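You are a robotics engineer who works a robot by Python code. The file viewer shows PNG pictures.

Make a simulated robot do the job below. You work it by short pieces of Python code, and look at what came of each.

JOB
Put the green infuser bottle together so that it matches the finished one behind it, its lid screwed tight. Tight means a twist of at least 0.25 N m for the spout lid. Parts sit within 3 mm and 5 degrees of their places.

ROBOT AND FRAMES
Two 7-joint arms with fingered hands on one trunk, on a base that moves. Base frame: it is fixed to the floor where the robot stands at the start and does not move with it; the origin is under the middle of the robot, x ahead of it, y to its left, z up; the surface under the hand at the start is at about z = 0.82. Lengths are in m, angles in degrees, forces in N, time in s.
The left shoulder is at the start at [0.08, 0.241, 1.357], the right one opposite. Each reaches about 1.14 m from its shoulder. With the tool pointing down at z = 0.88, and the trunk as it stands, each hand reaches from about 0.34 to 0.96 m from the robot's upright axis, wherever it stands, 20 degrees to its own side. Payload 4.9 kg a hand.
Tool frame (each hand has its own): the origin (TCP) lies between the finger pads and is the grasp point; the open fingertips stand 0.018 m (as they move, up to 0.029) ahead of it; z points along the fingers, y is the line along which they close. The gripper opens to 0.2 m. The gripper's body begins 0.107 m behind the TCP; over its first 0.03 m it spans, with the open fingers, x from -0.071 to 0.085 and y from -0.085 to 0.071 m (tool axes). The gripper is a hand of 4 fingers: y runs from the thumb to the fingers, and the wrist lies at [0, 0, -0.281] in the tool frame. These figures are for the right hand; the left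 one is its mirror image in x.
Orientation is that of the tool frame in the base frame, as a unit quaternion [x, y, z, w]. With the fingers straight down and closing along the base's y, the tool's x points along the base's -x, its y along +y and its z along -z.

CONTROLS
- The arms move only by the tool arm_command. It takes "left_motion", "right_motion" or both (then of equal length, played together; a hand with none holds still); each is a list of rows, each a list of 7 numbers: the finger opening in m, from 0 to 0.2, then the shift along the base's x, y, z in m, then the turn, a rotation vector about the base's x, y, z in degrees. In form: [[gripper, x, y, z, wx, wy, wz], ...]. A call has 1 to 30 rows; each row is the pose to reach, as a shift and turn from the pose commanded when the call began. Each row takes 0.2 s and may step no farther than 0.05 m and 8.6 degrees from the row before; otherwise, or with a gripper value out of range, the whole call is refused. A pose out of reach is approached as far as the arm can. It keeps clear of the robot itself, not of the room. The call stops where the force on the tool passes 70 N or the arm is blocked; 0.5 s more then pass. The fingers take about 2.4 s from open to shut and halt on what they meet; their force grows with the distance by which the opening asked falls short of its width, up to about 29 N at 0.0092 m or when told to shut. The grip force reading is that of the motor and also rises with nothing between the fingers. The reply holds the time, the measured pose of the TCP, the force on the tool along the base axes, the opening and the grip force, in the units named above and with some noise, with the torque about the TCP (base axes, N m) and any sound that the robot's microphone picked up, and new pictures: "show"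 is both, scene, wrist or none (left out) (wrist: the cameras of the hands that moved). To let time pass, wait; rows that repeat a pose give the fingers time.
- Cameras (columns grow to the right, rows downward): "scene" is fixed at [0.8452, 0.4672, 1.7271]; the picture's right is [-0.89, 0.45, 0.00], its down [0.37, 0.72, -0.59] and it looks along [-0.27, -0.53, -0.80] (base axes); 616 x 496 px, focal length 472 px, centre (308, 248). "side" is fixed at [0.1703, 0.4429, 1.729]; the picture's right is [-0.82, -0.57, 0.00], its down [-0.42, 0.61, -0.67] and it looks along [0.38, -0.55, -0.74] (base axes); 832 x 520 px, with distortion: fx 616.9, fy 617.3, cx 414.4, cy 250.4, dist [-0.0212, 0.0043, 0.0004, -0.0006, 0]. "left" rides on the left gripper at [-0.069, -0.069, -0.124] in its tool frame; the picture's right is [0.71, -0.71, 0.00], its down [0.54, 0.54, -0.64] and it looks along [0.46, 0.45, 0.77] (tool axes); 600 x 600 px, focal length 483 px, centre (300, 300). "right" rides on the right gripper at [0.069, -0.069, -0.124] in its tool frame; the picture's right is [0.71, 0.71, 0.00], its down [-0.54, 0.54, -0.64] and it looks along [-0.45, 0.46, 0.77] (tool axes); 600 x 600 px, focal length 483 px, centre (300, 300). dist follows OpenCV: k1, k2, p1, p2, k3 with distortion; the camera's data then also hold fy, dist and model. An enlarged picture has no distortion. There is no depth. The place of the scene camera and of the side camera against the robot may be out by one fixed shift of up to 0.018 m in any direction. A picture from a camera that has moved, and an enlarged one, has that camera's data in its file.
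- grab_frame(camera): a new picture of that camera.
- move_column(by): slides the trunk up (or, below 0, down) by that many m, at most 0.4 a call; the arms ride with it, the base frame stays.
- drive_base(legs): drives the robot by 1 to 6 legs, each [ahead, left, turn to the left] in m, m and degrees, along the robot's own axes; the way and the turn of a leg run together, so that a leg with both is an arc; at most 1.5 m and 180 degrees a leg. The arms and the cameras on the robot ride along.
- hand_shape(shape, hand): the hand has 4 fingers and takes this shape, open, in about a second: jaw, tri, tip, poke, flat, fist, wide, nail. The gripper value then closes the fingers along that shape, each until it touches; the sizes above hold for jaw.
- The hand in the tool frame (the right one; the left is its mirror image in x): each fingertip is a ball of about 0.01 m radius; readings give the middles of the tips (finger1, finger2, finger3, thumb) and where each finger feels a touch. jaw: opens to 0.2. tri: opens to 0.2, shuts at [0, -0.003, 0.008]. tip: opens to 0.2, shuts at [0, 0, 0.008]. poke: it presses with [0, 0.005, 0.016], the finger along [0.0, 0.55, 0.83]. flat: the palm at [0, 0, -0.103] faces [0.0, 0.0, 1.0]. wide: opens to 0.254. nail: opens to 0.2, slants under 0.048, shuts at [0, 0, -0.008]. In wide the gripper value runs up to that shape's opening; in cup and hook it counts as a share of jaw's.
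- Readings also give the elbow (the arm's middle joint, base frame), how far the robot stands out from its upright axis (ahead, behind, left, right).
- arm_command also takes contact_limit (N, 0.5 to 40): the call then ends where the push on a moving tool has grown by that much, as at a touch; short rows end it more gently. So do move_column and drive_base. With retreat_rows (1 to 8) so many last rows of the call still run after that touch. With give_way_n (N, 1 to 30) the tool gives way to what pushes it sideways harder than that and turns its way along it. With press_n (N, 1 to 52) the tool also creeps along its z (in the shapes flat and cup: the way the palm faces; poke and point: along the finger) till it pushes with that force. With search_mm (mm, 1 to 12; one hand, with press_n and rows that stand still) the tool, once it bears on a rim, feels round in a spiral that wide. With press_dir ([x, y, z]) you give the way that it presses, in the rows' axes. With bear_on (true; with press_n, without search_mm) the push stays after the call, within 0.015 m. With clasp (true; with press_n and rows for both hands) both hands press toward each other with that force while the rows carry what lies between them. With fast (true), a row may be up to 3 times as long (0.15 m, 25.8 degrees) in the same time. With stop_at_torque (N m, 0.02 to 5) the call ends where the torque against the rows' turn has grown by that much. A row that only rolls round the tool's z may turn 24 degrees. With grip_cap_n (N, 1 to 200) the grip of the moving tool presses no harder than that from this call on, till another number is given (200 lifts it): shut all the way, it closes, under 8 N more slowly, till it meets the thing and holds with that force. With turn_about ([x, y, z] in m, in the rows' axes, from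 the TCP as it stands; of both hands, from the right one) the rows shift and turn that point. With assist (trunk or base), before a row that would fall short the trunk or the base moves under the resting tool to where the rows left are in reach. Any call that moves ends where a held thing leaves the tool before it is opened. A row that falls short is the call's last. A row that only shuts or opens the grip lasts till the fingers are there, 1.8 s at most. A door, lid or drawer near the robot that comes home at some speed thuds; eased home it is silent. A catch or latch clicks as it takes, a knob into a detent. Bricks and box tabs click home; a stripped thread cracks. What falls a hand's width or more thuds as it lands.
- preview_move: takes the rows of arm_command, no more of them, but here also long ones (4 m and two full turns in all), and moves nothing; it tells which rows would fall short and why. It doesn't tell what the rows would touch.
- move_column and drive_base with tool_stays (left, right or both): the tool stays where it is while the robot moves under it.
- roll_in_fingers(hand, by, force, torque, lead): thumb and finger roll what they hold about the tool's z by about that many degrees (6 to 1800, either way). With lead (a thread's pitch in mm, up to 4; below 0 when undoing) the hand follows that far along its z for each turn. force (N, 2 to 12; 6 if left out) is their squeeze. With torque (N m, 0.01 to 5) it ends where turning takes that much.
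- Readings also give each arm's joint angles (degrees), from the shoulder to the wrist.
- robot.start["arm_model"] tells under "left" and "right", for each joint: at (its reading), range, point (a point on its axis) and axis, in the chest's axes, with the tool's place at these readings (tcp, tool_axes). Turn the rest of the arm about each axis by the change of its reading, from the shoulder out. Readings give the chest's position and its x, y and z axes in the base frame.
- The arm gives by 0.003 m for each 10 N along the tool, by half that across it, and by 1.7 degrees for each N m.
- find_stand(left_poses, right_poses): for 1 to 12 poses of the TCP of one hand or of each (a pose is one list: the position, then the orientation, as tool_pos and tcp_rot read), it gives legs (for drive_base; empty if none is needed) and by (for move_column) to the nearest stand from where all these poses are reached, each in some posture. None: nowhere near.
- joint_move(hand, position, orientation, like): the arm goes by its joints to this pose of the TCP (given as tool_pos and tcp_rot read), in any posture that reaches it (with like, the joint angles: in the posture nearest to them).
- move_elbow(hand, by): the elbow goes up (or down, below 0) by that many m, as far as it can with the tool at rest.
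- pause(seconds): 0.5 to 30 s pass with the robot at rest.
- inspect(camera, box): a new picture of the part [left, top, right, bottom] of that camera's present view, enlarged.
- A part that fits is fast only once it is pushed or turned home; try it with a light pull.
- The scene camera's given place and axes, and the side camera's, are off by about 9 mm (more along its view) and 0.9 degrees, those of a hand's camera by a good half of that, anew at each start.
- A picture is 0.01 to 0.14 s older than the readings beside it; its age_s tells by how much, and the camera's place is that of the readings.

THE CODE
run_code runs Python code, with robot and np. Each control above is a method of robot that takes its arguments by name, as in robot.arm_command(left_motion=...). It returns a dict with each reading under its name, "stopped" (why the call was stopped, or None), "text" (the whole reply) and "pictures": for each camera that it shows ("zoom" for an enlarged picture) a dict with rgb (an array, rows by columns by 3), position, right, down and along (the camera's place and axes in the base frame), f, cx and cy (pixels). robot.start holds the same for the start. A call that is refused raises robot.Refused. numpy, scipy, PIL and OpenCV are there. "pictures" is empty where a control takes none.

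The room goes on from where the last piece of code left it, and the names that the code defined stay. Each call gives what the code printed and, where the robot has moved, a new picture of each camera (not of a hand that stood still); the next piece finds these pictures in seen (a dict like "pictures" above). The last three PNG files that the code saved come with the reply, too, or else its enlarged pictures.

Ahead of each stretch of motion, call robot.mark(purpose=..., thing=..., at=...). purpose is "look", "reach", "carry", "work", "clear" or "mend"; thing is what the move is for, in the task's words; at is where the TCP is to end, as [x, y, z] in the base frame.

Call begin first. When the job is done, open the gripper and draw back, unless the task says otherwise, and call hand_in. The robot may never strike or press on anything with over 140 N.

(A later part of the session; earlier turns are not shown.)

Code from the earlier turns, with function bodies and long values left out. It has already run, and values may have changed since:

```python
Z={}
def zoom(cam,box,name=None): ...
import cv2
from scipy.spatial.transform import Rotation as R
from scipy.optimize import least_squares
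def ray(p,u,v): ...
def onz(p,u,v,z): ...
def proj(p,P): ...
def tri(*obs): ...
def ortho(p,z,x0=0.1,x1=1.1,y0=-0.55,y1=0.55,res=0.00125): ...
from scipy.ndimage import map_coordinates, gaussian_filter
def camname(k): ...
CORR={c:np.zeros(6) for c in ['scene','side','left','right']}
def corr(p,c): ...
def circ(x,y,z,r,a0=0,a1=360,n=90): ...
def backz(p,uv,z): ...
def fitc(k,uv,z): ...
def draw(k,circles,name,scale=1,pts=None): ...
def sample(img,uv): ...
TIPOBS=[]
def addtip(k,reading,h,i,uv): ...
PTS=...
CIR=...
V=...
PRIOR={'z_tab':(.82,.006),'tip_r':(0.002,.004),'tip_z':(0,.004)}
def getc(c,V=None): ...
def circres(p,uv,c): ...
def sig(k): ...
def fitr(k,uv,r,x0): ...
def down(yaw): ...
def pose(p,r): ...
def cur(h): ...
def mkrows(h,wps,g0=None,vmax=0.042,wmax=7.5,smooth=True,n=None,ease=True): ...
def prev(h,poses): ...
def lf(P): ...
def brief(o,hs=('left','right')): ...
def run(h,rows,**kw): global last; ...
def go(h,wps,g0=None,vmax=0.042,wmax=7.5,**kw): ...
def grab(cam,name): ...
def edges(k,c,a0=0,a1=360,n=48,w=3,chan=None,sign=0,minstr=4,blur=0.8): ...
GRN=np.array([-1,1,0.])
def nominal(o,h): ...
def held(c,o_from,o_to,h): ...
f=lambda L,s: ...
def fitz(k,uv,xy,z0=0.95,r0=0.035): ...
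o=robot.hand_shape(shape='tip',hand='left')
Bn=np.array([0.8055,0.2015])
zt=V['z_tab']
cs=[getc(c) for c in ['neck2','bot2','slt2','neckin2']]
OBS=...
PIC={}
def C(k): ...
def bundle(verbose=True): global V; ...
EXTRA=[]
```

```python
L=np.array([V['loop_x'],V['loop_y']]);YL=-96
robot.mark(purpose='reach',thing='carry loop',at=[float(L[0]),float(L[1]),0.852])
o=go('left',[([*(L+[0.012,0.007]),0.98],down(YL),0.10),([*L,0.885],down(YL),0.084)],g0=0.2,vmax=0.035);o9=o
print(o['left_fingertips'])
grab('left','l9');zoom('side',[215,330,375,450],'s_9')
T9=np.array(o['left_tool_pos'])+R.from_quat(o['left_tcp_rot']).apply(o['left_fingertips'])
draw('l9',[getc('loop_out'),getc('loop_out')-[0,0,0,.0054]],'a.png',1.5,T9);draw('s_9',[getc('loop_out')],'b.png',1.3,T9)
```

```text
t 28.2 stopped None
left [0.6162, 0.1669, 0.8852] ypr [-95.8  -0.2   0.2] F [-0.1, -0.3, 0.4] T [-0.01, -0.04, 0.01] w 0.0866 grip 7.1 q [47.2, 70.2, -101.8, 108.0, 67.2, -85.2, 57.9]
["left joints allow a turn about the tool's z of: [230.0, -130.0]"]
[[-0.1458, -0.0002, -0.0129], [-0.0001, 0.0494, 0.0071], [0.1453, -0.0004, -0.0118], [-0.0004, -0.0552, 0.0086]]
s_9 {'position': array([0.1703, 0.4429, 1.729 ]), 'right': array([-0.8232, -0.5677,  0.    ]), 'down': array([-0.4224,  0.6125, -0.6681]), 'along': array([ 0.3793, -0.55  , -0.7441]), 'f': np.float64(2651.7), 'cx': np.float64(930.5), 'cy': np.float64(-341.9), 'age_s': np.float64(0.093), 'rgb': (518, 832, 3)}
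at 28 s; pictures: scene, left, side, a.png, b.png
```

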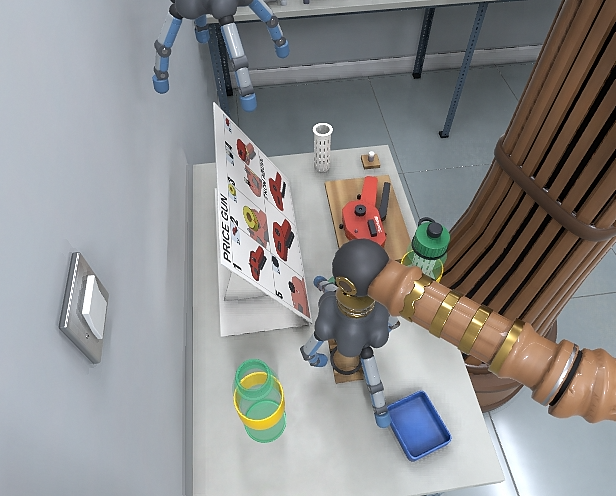

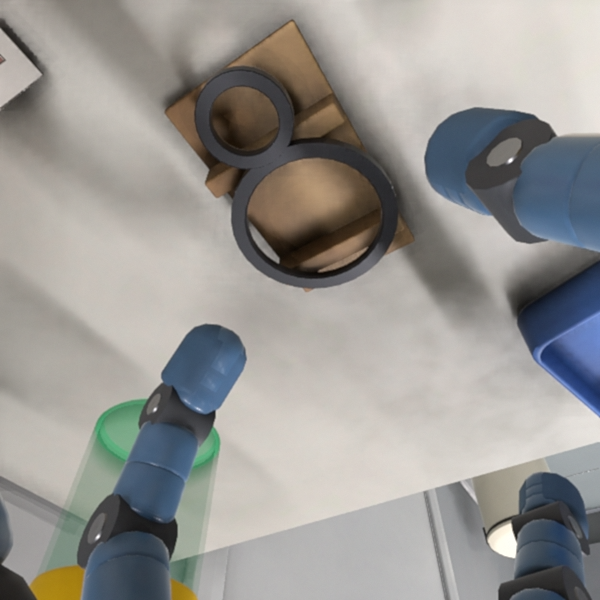

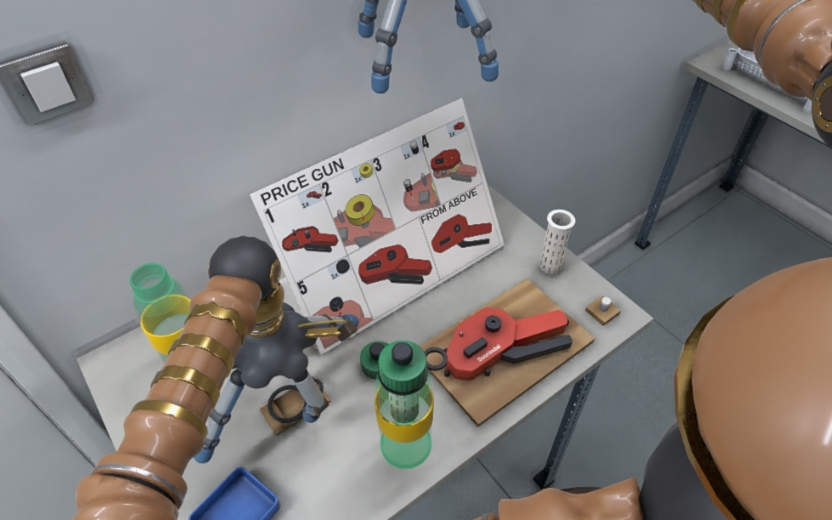

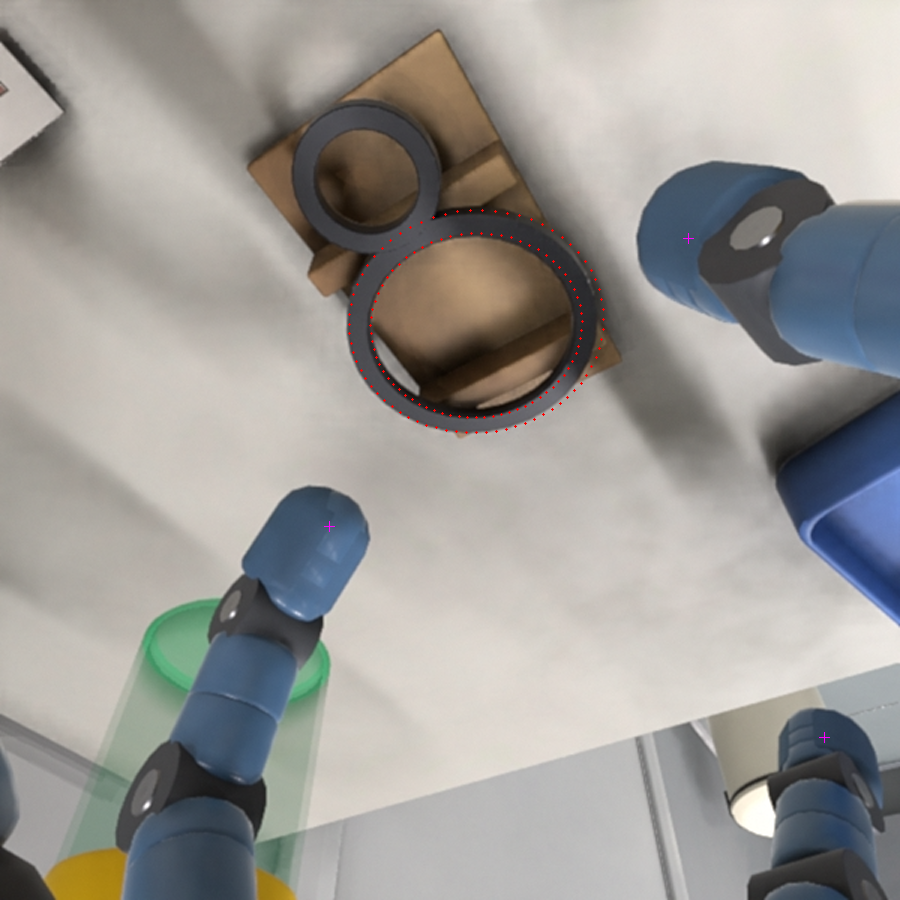

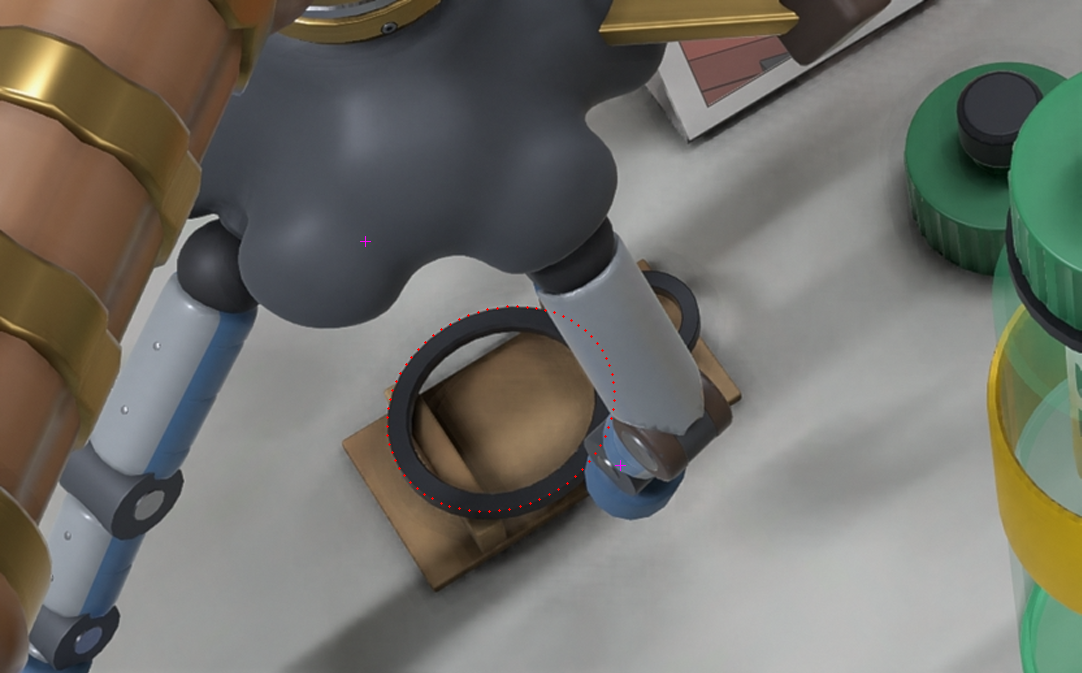

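```python
Lg=L+0.0008*np.array([0.63,-0.78])
rows=mkrows('left',[([*Lg,0.8505],down(YL),0.078)],g0=0.084,vmax=0.014)
rows+=[[0.04]+rows[-1][1:]]
o=run('left',rows,grip_cap_n=9);o10=o;print(o['left_fingertips'])
grab('left','l10');zoom('left',[150,100,480,430],'l10z');zoom('side',[240,350,350,440],'s_10')
```

```text
t 30.8 stopped None
left [0.617, 0.1669, 0.8515] ypr [-96.   -0.2  -0.1] F [-0.6, 0.0, 0.1] T [-0.02, 0.01, -0.01] w 0.059 grip 8.7 q [46.8, 68.4, -104.1, 105.5, 65.2, -82.8, 56.9]
['left_touch: [-, [-0.0005, 0.0311, 0.0074], -, [0.0002, -0.031, 0.0089]]', "left joints allow a turn about the tool's z of: [230.0, -140.0]"]
[[-0.1319, 0.0002, -0.003], [0.0002, 0.0382, 0.0078], [0.1267, 0.001, 0.0018], [-0.0005, -0.0384, 0.0081]]
l10z {'position': array([0.5415, 0.1058, 0.9743]), 'right': array([-0.6301,  0.7765, -0.0017]), 'down': array([0.5946, 0.4839, 0.6421]), 'along': array([ 0.4994,  0.4035, -0.7666]), 'f': np.float64(877.9), 'cx': np.float64(272.7), 'cy': np.float64(363.6), 'age_s': np.float64(0.027), 'rgb': (600, 600, 3)}
s_10 {'position': array([0.1703, 0.4429, 1.729 ]), 'right': array([-0.8232, -0.5677,  0.    ]), 'down': array([-0.4224,  0.6125, -0.6681]), 'along': array([ 0.3793, -0.55  , -0.7441]), 'f': np.float64(3537.3), 'cx': np.float64(1101.8), 'cy': np.float64(-571.1), 'age_s': np.float64(0.082), 'rgb': (518, 832, 3)}
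at 31 s; pictures: scene, left, side, 076_zoom.png, 077_zoom.png
```

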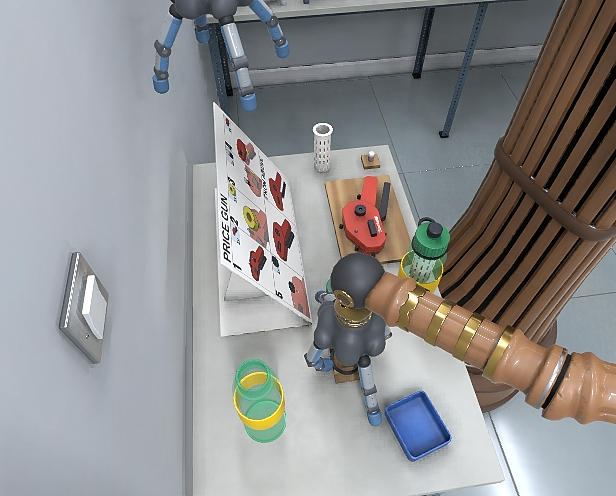

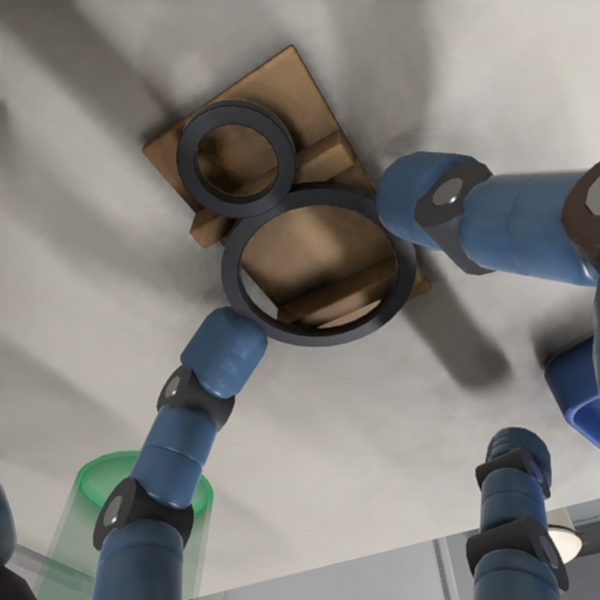

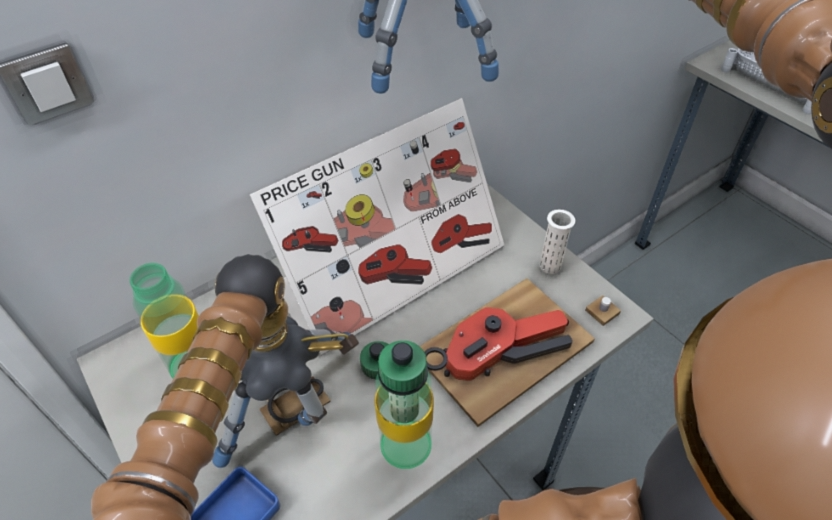

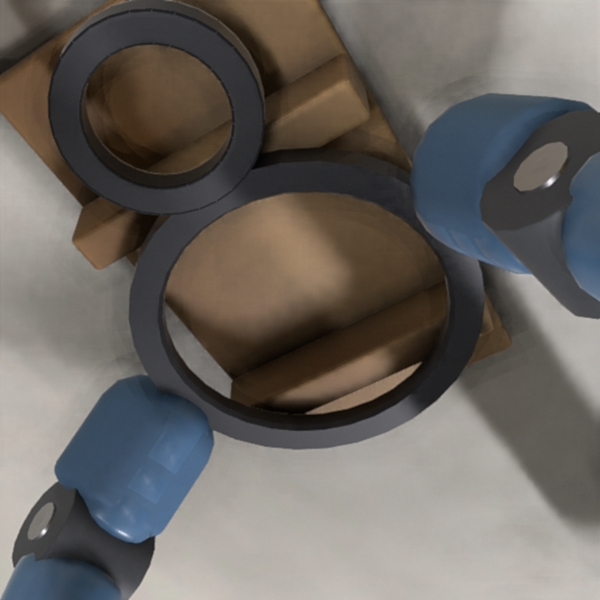

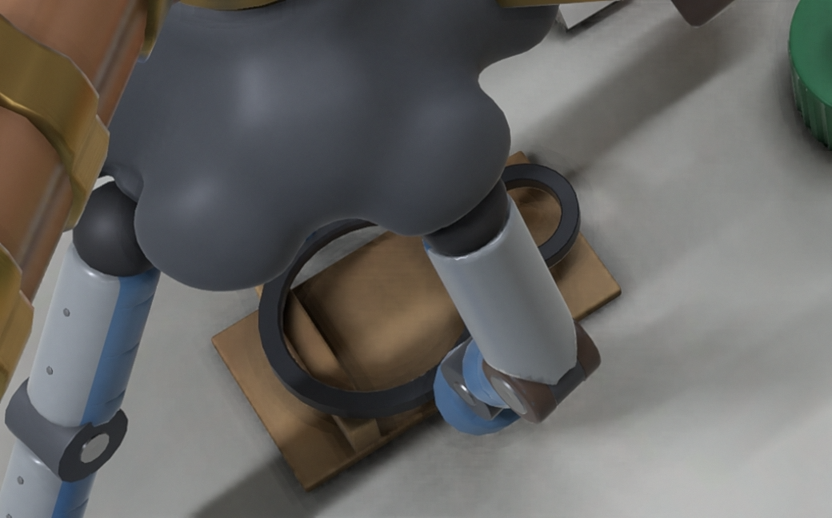

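```python
zt=V['z_tab']
rb=fitc('s_ref3',[(261,350),(275,405),(320,457),(405,482),(490,457),(535,410),(553,345)],zt)
sr=fitc('s_ref2',[(480,112),(500,95),(532,88),(575,103),(596,145),(575,185),(525,199),(495,190)],zt+0.2116)
print(rb,sr,np.degrees(np.arctan2(*(sr[:2]-rb[:2])[::-1])),np.linalg.norm(sr[:2]-rb[:2]))
big=fitc('l10z',[(129,305),(145,240),(300,162),(370,170),(478,320),(440,392),(370,437),(290,449),(225,436),(140,358)],V['z_loop'])
sm=fitc('l10z',[(54,110),(75,48),(150,8),(220,32),(258,85),(260,140),(225,195),(165,212),(100,197),(65,160)],V['z_loop'])
dirL=np.degrees(np.arctan2(*(sm[:2]-big[:2])[::-1]));print(big,sm,dirL)
draw('l10z',[big,sm],'a.png',1.3)
B2=np.array([V['b2_x'],V['b2_y']])
YP=YL+(-118-dirL);print('yaw',YP)
robot.mark(purpose='carry',thing='carry loop',at=[float(B2[0]),float(B2[1]),1.043])
p,_=cur('left')
o=go('left',[([p[0],p[1],0.88],down(YL),0.04),([p[0]+0.012,p[1]+0.008,0.98],down(YL-2),0.04),([0.675,0.188,1.085],down((YL+YP)/2),0.04),([0.76,0.198,1.105],down(YP),0.04),([*B2,1.085],down(YP),0.04)],g0=0.04,vmax=0.034);o11=o
print(o['left_fingertips'])
grab('left','l11');zoom('left',[150,80,480,410],'l11z');zoom('side',[105,215,225,335],'s_11');zoom('scene',[205,325,305,425],'c_11')
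draw('l11z',[getc('neck2')],'a.png',1.3);draw('s_11',[getc('neck2')],'b.png',1.3);draw('c_11',[getc('neck2')],'c.png',1.3)
```

```text
[0.42686146 0.11095729 0.82630219 0.03908857] [0.40524915 0.07000615 1.03790219 0.01625167] -117.82323752672492 0.046304293036268755
[0.61841553 0.16707544 0.84501156 0.03180396] [0.6027838  0.12472481 0.84501156 0.01620291] -110.25922931066069
yaw -103.74077068933931
t 34.2 stopped None
left [0.8044, 0.2017, 1.0844] ypr [-103.6    0.3   -0. ] F [-0.6, 0.0, 0.1] T [-0.01, -0.04, -0.01] w 0.0585 grip 9.2 q [34.1, 84.7, -84.4, 78.7, 83.2, -94.3, 30.3]
['left_touch: [-, [0.0004, 0.0307, 0.0083], -, [0.0001, -0.031, 0.0104]]', "left joints allow a turn about the tool's z of: [200.0, -140.0]"]
[[-0.1159, 0.0006, 0.0063], [0.0002, 0.0382, 0.0078], [0.1239, -0.0003, 0.0042], [-0.0005, -0.0384, 0.0081]]
l11z {'position': array([0.7213, 0.1504, 1.2063]), 'right': array([-0.52  ,  0.8542,  0.0051]), 'down': array([0.6539, 0.3942, 0.6458]), 'along': array([ 0.5496,  0.3392, -0.7635]), 'f': np.float64(877.9), 'cx': np.float64(272.7), 'cy': np.float64(400.0), 'age_s': np.float64(0.028), 'rgb': (600, 600, 3)}
s_11 {'position': array([0.1703, 0.4429, 1.729 ]), 'right': array([-0.8232, -0.5677,  0.    ]), 'down': array([-0.4224,  0.6125, -0.6681]), 'along': array([ 0.3793, -0.55  , -0.7441]), 'f': np.float64(2653.6), 'cx': np.float64(1492.2), 'cy': np.float64(153.2), 'age_s': np.float64(0.05), 'rgb': (518, 832, 3)}
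c_11 {'position': array([0.8452, 0.4672, 1.7271]), 'right': array([-0.8909,  0.4542,  0.    ]), 'down': array([ 0.3656,  0.7171, -0.5934]), 'along': array([-0.2695, -0.5287, -0.8049]), 'f': np.float64(2339.9), 'cx': np.float64(570.9), 'cy': np.float64(-381.9), 'age_s': np.float64(0.056), 'rgb': (496, 616, 3)}
at 34 s; pictures: scene, left, side, a.png, b.png, c.png
```

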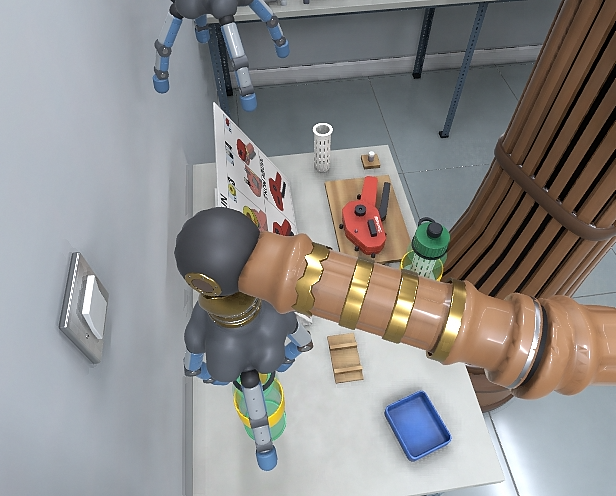

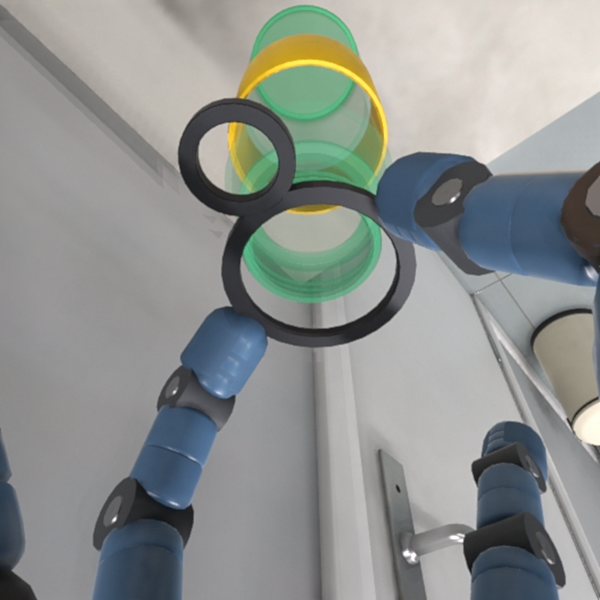

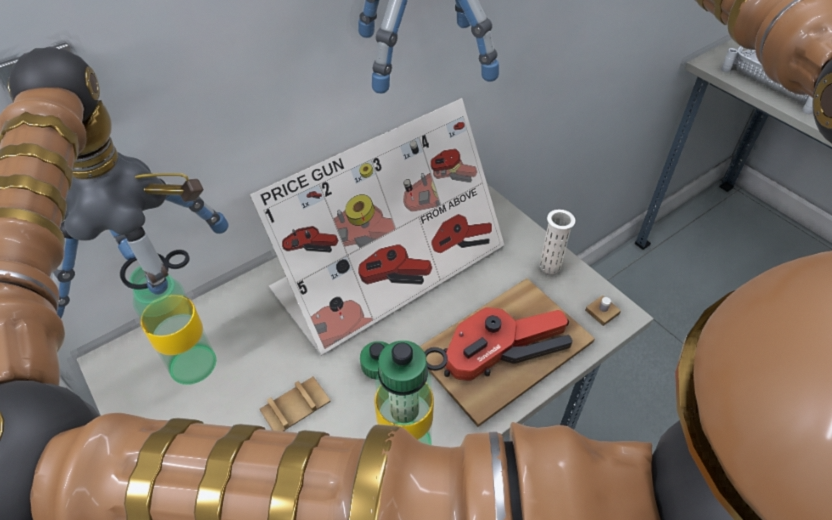

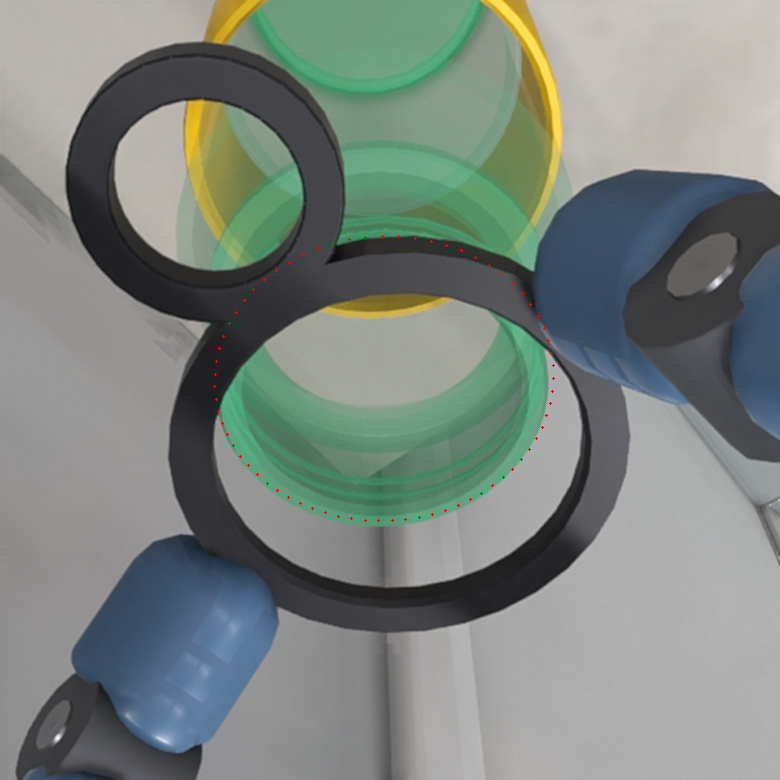

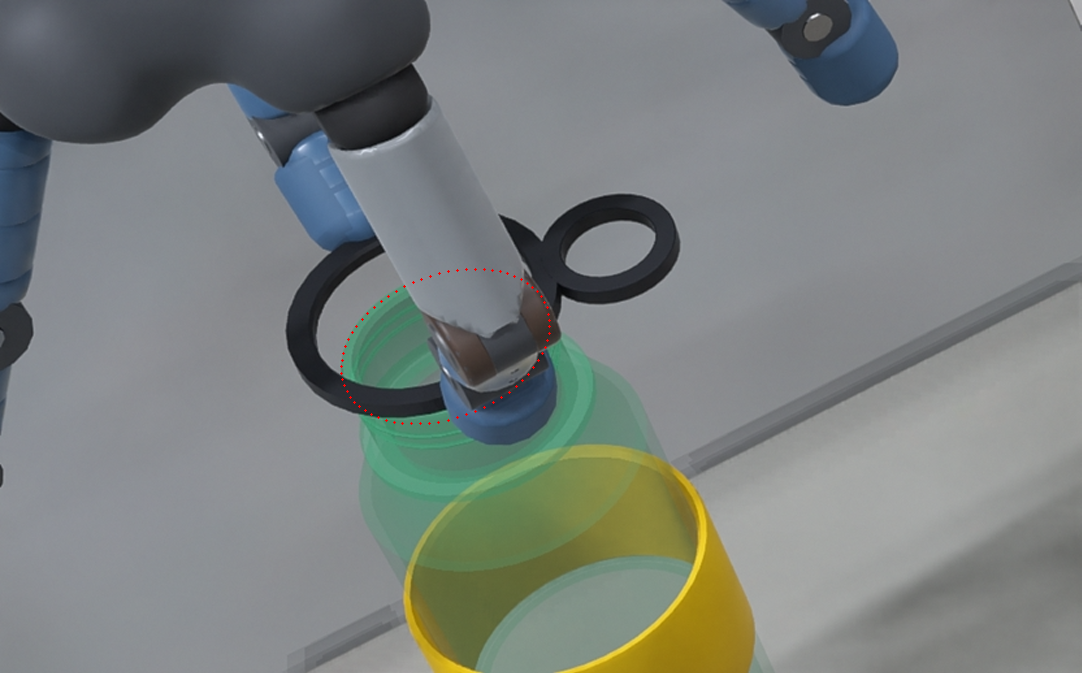

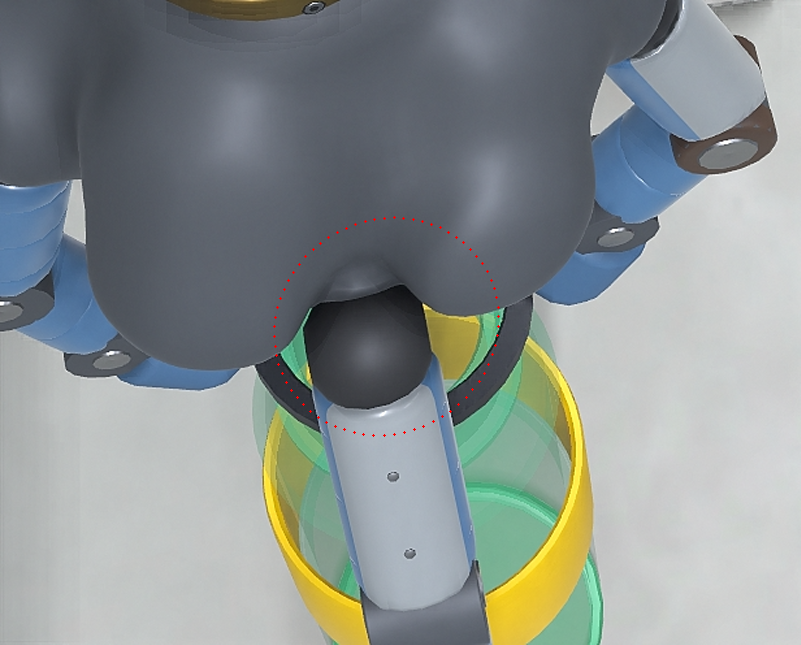

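```python
def circres3(p,uv,c,Rm,r):
    q=dict(p);q['position']=Rm.T@(p['position']-c)
    for a in('right','down','along'): q[a]=Rm.T@p[a]
    return circres(q,uv,np.array([0,0,0,r]))
def fitloop(obs,x0):
    def res(x):
        Rm=(R.from_rotvec([x[3],x[4],0])*R.from_rotvec([0,0,x[5]])).as_matrix();out=[]
        for k,w,uv in obs:
            off,r,dz={'bo':(0,.0318,0),'bi':(0,.0264,0),'so':(.0455,.0163,0),'si':(.0455,.0116,0),'bob':(0,.0318,-.004),'bib':(0,.0264,-.004)}[w]
            out.append(circres3(C(k),uv,x[:3]+Rm@[off,0,dz],Rm,r)/sig(k))
        return np.concatenate(out)
    s=least_squares(res,x0,x_scale=[.001]*3+[.02]*3);return np.round(s.x[:3],4),np.round(np.degrees(s.x[3:]),1),round(float(np.sqrt(np.mean(s.fun**2))),2)
ob=[('l11z','bo',f([(169,455),(185,385),(330,263),(400,251),(470,259),(525,282),(629,430),(612,510),(550,585),(470,622),(390,632),(310,620),(195,532)],1.3)),
('l11z','bi',f([(214,450),(232,385),(290,324),(400,293),(480,305),(550,350),(590,435),(570,510),(500,578),(390,603),(290,578),(232,520)],1.3)),
('l11z','so',f([(68,195),(90,115),(145,68),(210,55),(290,88),(335,150),(343,210),(170,318),(110,290),(78,245)],1.3)),
('l11z','si',f([(110,190),(130,128),(205,98),(275,125),(304,195),(280,258),(205,287),(135,258)],1.3))]
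x0=[.805,.2,1.078,0,0,np.radians(-118)]
print('hand only',fitloop(ob,x0))
ob2=[('s_11','bo',f([(286,330),(300,287),(335,252),(375,238),(505,215),(535,234),(305,375),(350,398),(400,402)],1.3)),
('s_11','bi',f([(317,330),(335,287),(380,255),(330,366),(385,388),(435,383)],1.3)),
('s_11','so',f([(545,235),(580,203),(625,194),(665,206),(678,235)],1.3)),('s_11','si',f([(563,250),(585,219),(622,208),(652,220),(655,245),(610,277),(575,273)],1.3))]
print('both',fitloop(ob+ob2,x0))
nk=f([(217,400),(240,455),(300,505),(380,526),(460,510),(520,460),(547,395)],1.3)
print('neck z-fixed',fitc('l11z',nk,V['z_neck']),'r-fixed',fitr('l11z',nk,V['r_neck'],[.805,.2,1.06]))
print('sleeve',fitr('l11z',f([(185,130),(195,65),(225,10),(520,10),(550,65),(562,130),(545,210),(380,317),(340,313),(440,305),(205,215)],1.3),V['r_sl'],[.805,.2,.968]),V['z_slt'])
```

```text
hand only (array([0.8054, 0.2028, 1.0766]), array([   0.3,   -2.8, -116.7]), 3.5)
both (array([0.8052, 0.2026, 1.0769]), array([   0.3,   -2.3, -116.8]), 3.41)
neck z-fixed [0.8068846  0.20126351 1.06000795 0.02472116] r-fixed (array([0.8086, 0.2024, 1.0568]), 1.2)
sleeve (array([0.8054, 0.2003, 0.9693]), 1.2) 0.9680670429883974
at 34 s; pictures: none, as the robot has not moved
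```

```python
from scipy.ndimage import binary_dilation
def darkpts(k,thr=95):
    img=Z[k]['rgb'].astype(float);g=gaussian_filter(img.max(2),0.7)
    blue=(img[...,2]-img[...,0]>22)&(img[...,2]>img[...,1]+4)
    bad=binary_dilation(blue,iterations=6)
    up=cv2.resize(g,None,fx=4,fy=4,interpolation=cv2.INTER_LINEAR)
    cs,_=cv2.findContours((up<thr).astype(np.uint8),cv2.RETR_LIST,cv2.CHAIN_APPROX_NONE)
    P=(np.concatenate([c[:,0] for c in cs if len(c)>100])[::10]+0.5)/4
    return P[~bad[P[:,1].astype(int),P[:,0].astype(int)]]
def sd(k,uv,x,off,r,dz):
    Rm=(R.from_rotvec([x[3],x[4],0])*R.from_rotvec([0,0,x[5]])).as_matrix()
    p=C(k);q=dict(p);q['position']=Rm.T@(p['position']-x[:3])
    for a in('right','down','along'): q[a]=Rm.T@p[a]
    P=backz(q,uv,dz);return np.linalg.norm(P[:,:2]-[off,0],axis=1)-r
def loopsd(k,uv,x):
    ro,ri,so,si,off,th=x[6:]
    bo=np.minimum(sd(k,uv,x,0,ro,0),sd(k,uv,x,0,ro,-th));bi=np.maximum(sd(k,uv,x,0,ri,0),sd(k,uv,x,0,ri,-th))
    s_o=np.minimum(sd(k,uv,x,off,so,0),sd(k,uv,x,off,so,-th));s_i=np.maximum(sd(k,uv,x,off,si,0),sd(k,uv,x,off,si,-th))
    return np.minimum(np.maximum(bo,-bi),np.maximum(s_o,-s_i))
xl=np.array([.8053,.2027,1.0768,0,np.radians(-2.3),np.radians(-116.8),.0318,.0264,.0163,.0116,.0455,.004])
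DP={k:darkpts(k,t) for k,t in[('l11z',100),('s_11',85)]}
for it in range(3):
    sel={k:P[np.abs(loopsd(k,P,xl))<0.0012] for k,P in DP.items()}
    s=least_squares(lambda x:np.r_[np.concatenate([loopsd(k,P,x)/0.0003 for k,P in sel.items()]),(x[6]-.0319)/0.00003],xl,x_scale=[.001]*3+[.02]*3+[.001]*6,loss='cauchy');xl=s.x
print(np.round(xl[:3],4),np.round(np.degrees(xl[3:6]),1),np.round(xl[6:],4),{k:(len(P),round(float(np.std(loopsd(k,P,xl)))*1000,2)) for k,P in sel.items()})
nz=fitc('l11z',nk,V['z_neck'])
e=edges('l11z',nz,-50,110,30,w=3,chan=GRN,sign=-1);print(len(e),fitc('l11z',e,V['z_neck']))
def fitxy(k,uv,z,r,x0): return np.round(least_squares(lambda q:circres(C(k),uv,np.r_[q,z,r]),x0,x_scale=.001,loss='soft_l1').x,4)
print(fitxy('l11z',e,V['z_neck'],.025,B2))
col=f([(213,270),(250,196),(310,156),(385,141),(455,155),(510,192),(535,228)],1.3)
print('collar',fitxy('l11z',col,V['z_neck']-.0268,.029,B2))
print('side neck',fitxy('s_11',f([(344,372),(355,330),(385,298),(405,287)],1.3)+f([(380,421),(415,425),(445,420)],1.3),V['z_neck'],.025,B2))
draw('l11z',[np.r_[fitxy('l11z',e,V['z_neck'],.025,B2),V['z_neck'],.025],np.r_[xl[:2],V['z_neck'],xl[7]]],'a.png',1.5)
```

```text
[0.8049 0.2021 1.0776] [   0.9   -2.5 -117. ] [0.0316 0.026  0.0163 0.0114 0.0452 0.0043] {'l11z': (898, 0.17), 's_11': (364, 0.61)}
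30 [0.80729044 0.2012929  1.06000795 0.02459311]
[0.8068 0.201 ]
collar [0.8067 0.2013]
side neck [0.8056 0.201 ]
at 34 s; pictures: a.png
```

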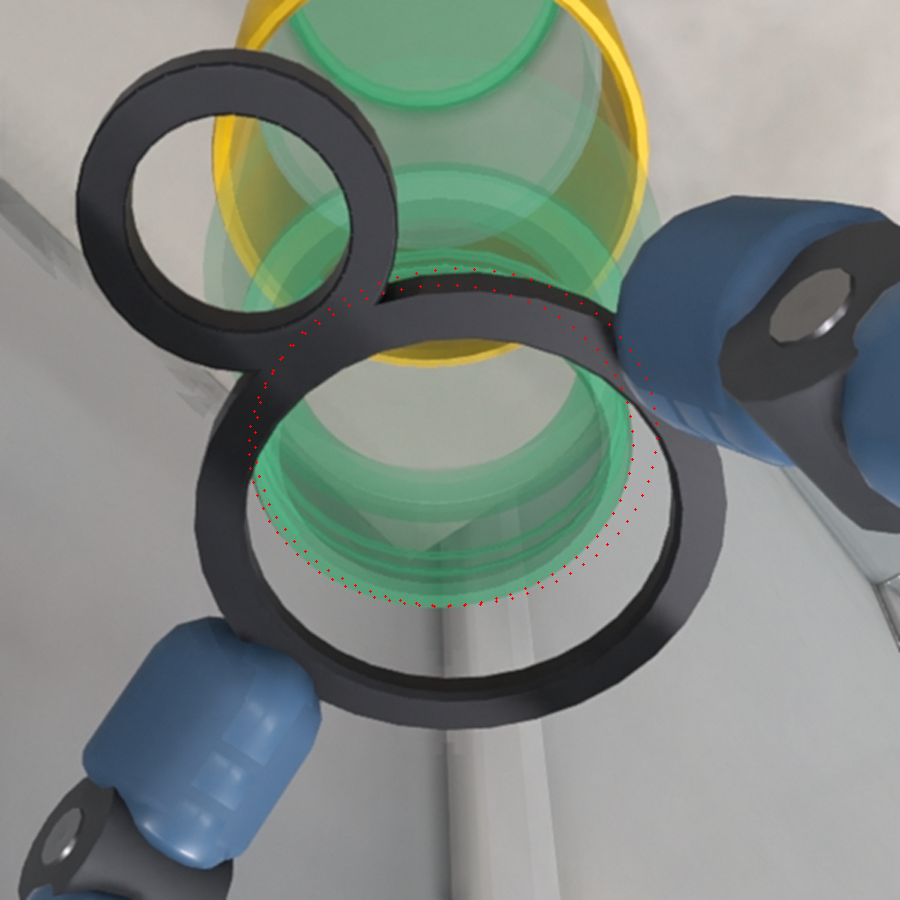

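```python
p11=np.array(o11['left_tool_pos']);R11=R.from_quat(o11['left_tcp_rot'])
ring_t=R11.inv().apply(xl[:3]-p11);print(ring_t)
NK=np.array([0.8066,0.2010])
def ringpos(o): return np.array(o['left_tool_pos'])+R.from_quat(o['left_tcp_rot']).apply(ring_t)
rows=[[0.04,0.0020*a,-0.0010*a,-0.0095*a,-0.7*a,2.2*a,-0.8*a] for a in(0.4,0.8,1)]
o=run('left',rows);o12=o;print(ringpos(o),ringpos(o)[:2]-NK)
zoom('left',[150,80,480,410],'l12z')
draw('l12z',[np.r_[NK,V['z_neck'],.025],np.r_[ringpos(o),xl[7]]],'a.png',1.5)
```

```text
[0.00048584 0.00039906 0.00679239]
t 35.3 stopped None
left [0.807, 0.1998, 1.0739] ypr [-104.4   -1.1   -1.9] F [0.2, -0.4, -0.7] T [0.01, -0.02, -0.01] w 0.0585 grip 8.8 q [33.0, 83.8, -84.2, 75.5, 84.2, -94.9, 27.7]
['left_touch: [-, [0.0002, 0.0312, 0.0074], -, [-0.0003, -0.0308, 0.01]]', "left joints allow a turn about the tool's z of: [190.0, -140.0]"]
[0.80725539 0.20009662 1.06708982] [ 0.00065539 -0.00090338]
l12z {'position': array([0.7269, 0.1519, 1.201 ]), 'right': array([-0.5089,  0.8608,  0.007 ]), 'down': array([0.6821, 0.3984, 0.6132]), 'along': array([ 0.525 ,  0.3168, -0.7899]), 'f': np.float64(877.9), 'cx': np.float64(272.7), 'cy': np.float64(400.0), 'age_s': np.float64(0.034), 'rgb': (600, 600, 3)}
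at 35 s; pictures: scene, left, side, a.png
```

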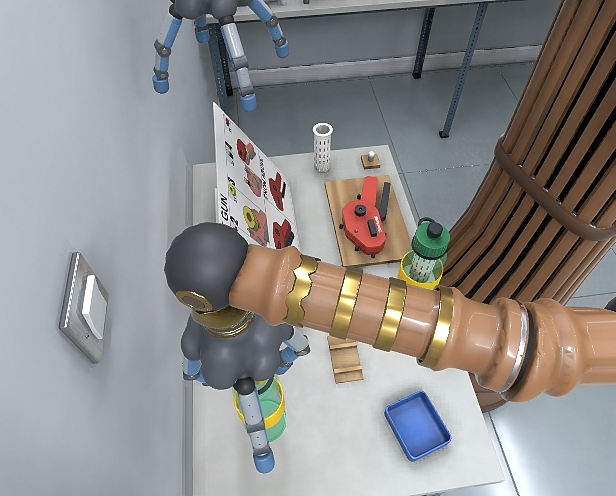

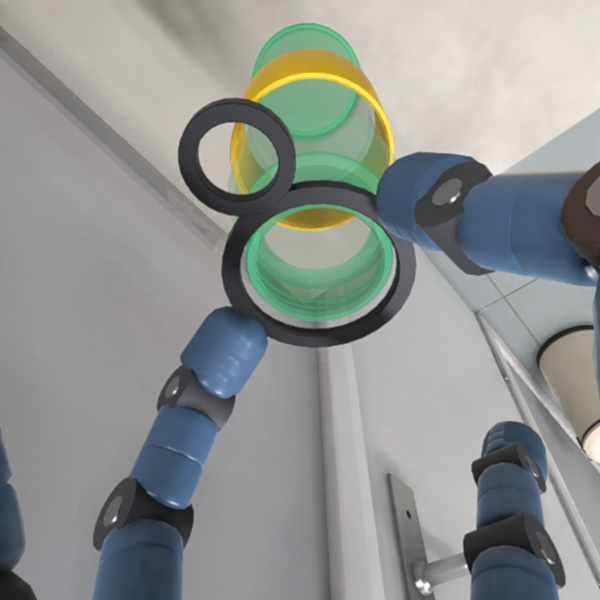

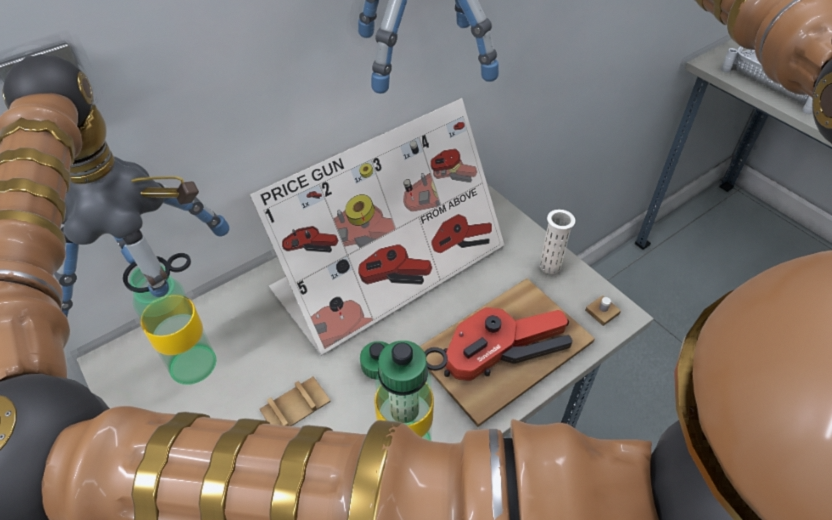

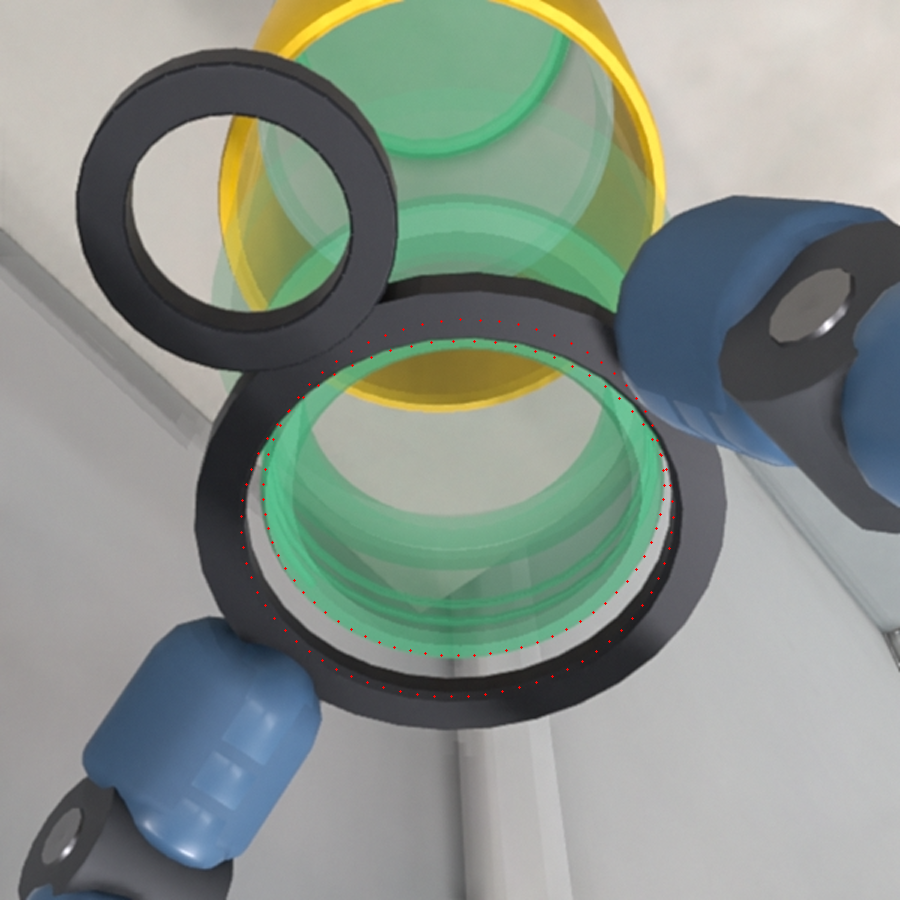

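```python
rows=[[0.04,-0.0003,0.0005,-0.002-0.003*i,0,0,0] for i in range(12)]
o=run('left',rows,contact_limit=3.5);o13=o;print(ringpos(o))
zoom('left',[150,80,480,410],'l13z');zoom('side',[115,245,215,335],'s_13')
```

```text
t 38.1 stopped stopped in row 12 (left hand): the force on the tool changed by as much as was asked; the commanded pose now lies on the row's line, as far along as the tool got
left [0.8045, 0.201, 1.0451] ypr [-104.4   -1.    -1.8] F [0.4, 0.0, 1.1] T [0.04, 0.02, -0.01] w 0.0593 grip 9.5 q [33.1, 81.6, -85.0, 75.4, 82.3, -93.6, 27.3]
['left_touch: [-, [0.0002, 0.0309, 0.0074], -, [0.0003, -0.031, 0.0105]]', "left joints allow a turn about the tool's z of: [190.0, -150.0]", "stopped in row 12 (left hand): the force on the tool changed by as much as was asked; the commanded pose now lies on the row's line, as far along as the tool got"]
[0.80476615 0.20130497 1.0382906 ]
l13z {'position': array([0.7269, 0.1527, 1.173 ]), 'right': array([-0.5065,  0.8622,  0.0091]), 'down': array([0.6831, 0.3949, 0.6144]), 'along': array([ 0.5262,  0.3174, -0.7889]), 'f': np.float64(877.9), 'cx': np.float64(272.7), 'cy': np.float64(400.0), 'age_s': np.float64(0.035), 'rgb': (600, 600, 3)}
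s_13 {'position': array([0.1703, 0.4429, 1.729 ]), 'right': array([-0.8232, -0.5677,  0.    ]), 'down': array([-0.4224,  0.6125, -0.6681]), 'along': array([ 0.3793, -0.55  , -0.7441]), 'f': np.float64(3540.6), 'cx': np.float64(1851.7), 'cy': np.float64(31.2), 'age_s': np.float64(0.056), 'rgb': (518, 832, 3)}
at 38 s; pictures: scene, left, side, 089_zoom.png, 090_zoom.png
```

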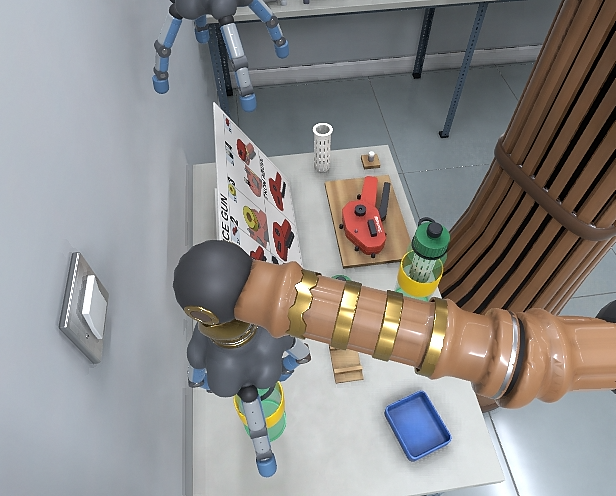

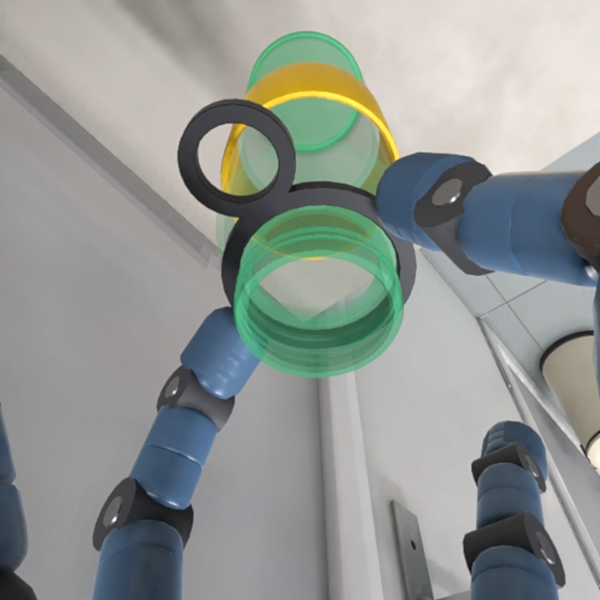

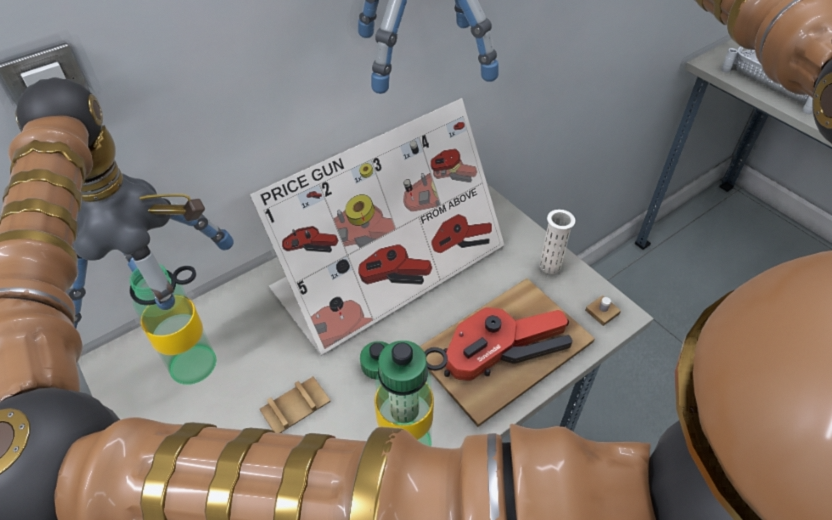

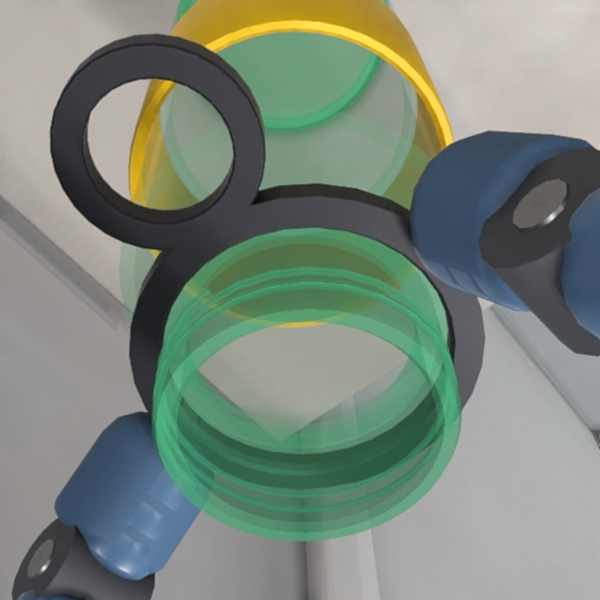

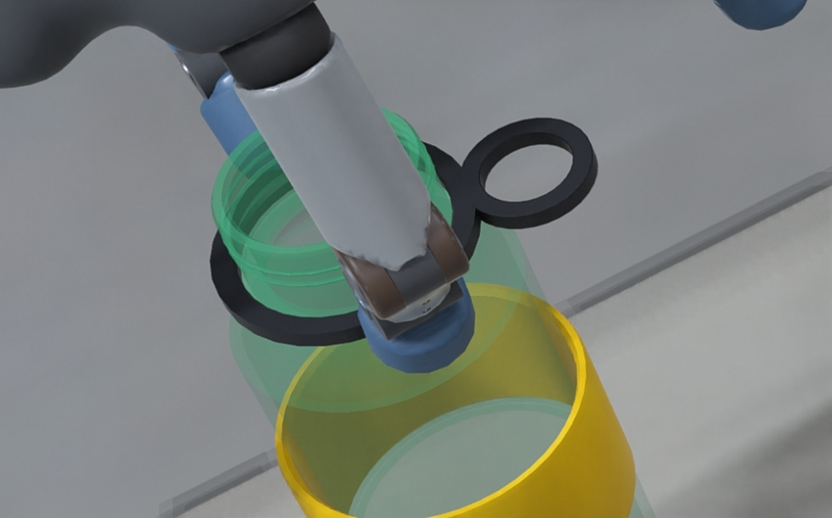

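```python
robot.mark(purpose='work',thing='carry loop',at=[0.805,0.201,1.043])
rows=[[0.04,0,0,-0.001*i,0,0,0] for i in range(1,7)]
o=run('left',rows,contact_limit=7,grip_cap_n=13);o14=o;print(ringpos(o))
zoom('left',[150,80,480,410],'l14z');zoom('side',[115,245,215,335],'s_14')
```

```text
t 40.0 stopped stopped in row 6 (left hand): the force on the tool changed by as much as was asked; the commanded pose now lies on the row's line, as far along as the tool got
left [0.8067, 0.1996, 1.0463] ypr [-104.5   -1.    -1.8] F [-0.5, 0.3, 3.1] T [0.03, 0.01, 0.03] w 0.0593 grip 12.7 q [33.0, 81.5, -84.8, 75.2, 82.2, -93.7, 27.2]
['left_touch: [-, [0.0005, 0.0317, 0.0076], -, [0.0002, -0.0305, 0.0091]]', "left joints allow a turn about the tool's z of: [200.0, -150.0]", "stopped in row 6 (left hand): the force on the tool changed by as much as was asked; the commanded pose now lies on the row's line, as far along as the tool got"]
[0.80696714 0.19990389 1.03949059]
l14z {'position': array([0.7287, 0.1519, 1.1721]), 'right': array([-0.5073,  0.8617,  0.0096]), 'down': array([0.6832, 0.3954, 0.6139]), 'along': array([ 0.5252,  0.318 , -0.7893]), 'f': np.float64(877.9), 'cx': np.float64(272.7), 'cy': np.float64(400.0), 'age_s': np.float64(0.05), 'rgb': (600, 600, 3)}
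s_14 {'position': array([0.1703, 0.4429, 1.729 ]), 'right': array([-0.8232, -0.5677,  0.    ]), 'down': array([-0.4224,  0.6125, -0.6681]), 'along': array([ 0.3793, -0.55  , -0.7441]), 'f': np.float64(3540.6), 'cx': np.float64(1851.7), 'cy': np.float64(31.2), 'age_s': np.float64(0.071), 'rgb': (518, 832, 3)}
at 40 s; pictures: scene, side, 093_zoom.png, 094_zoom.png
```

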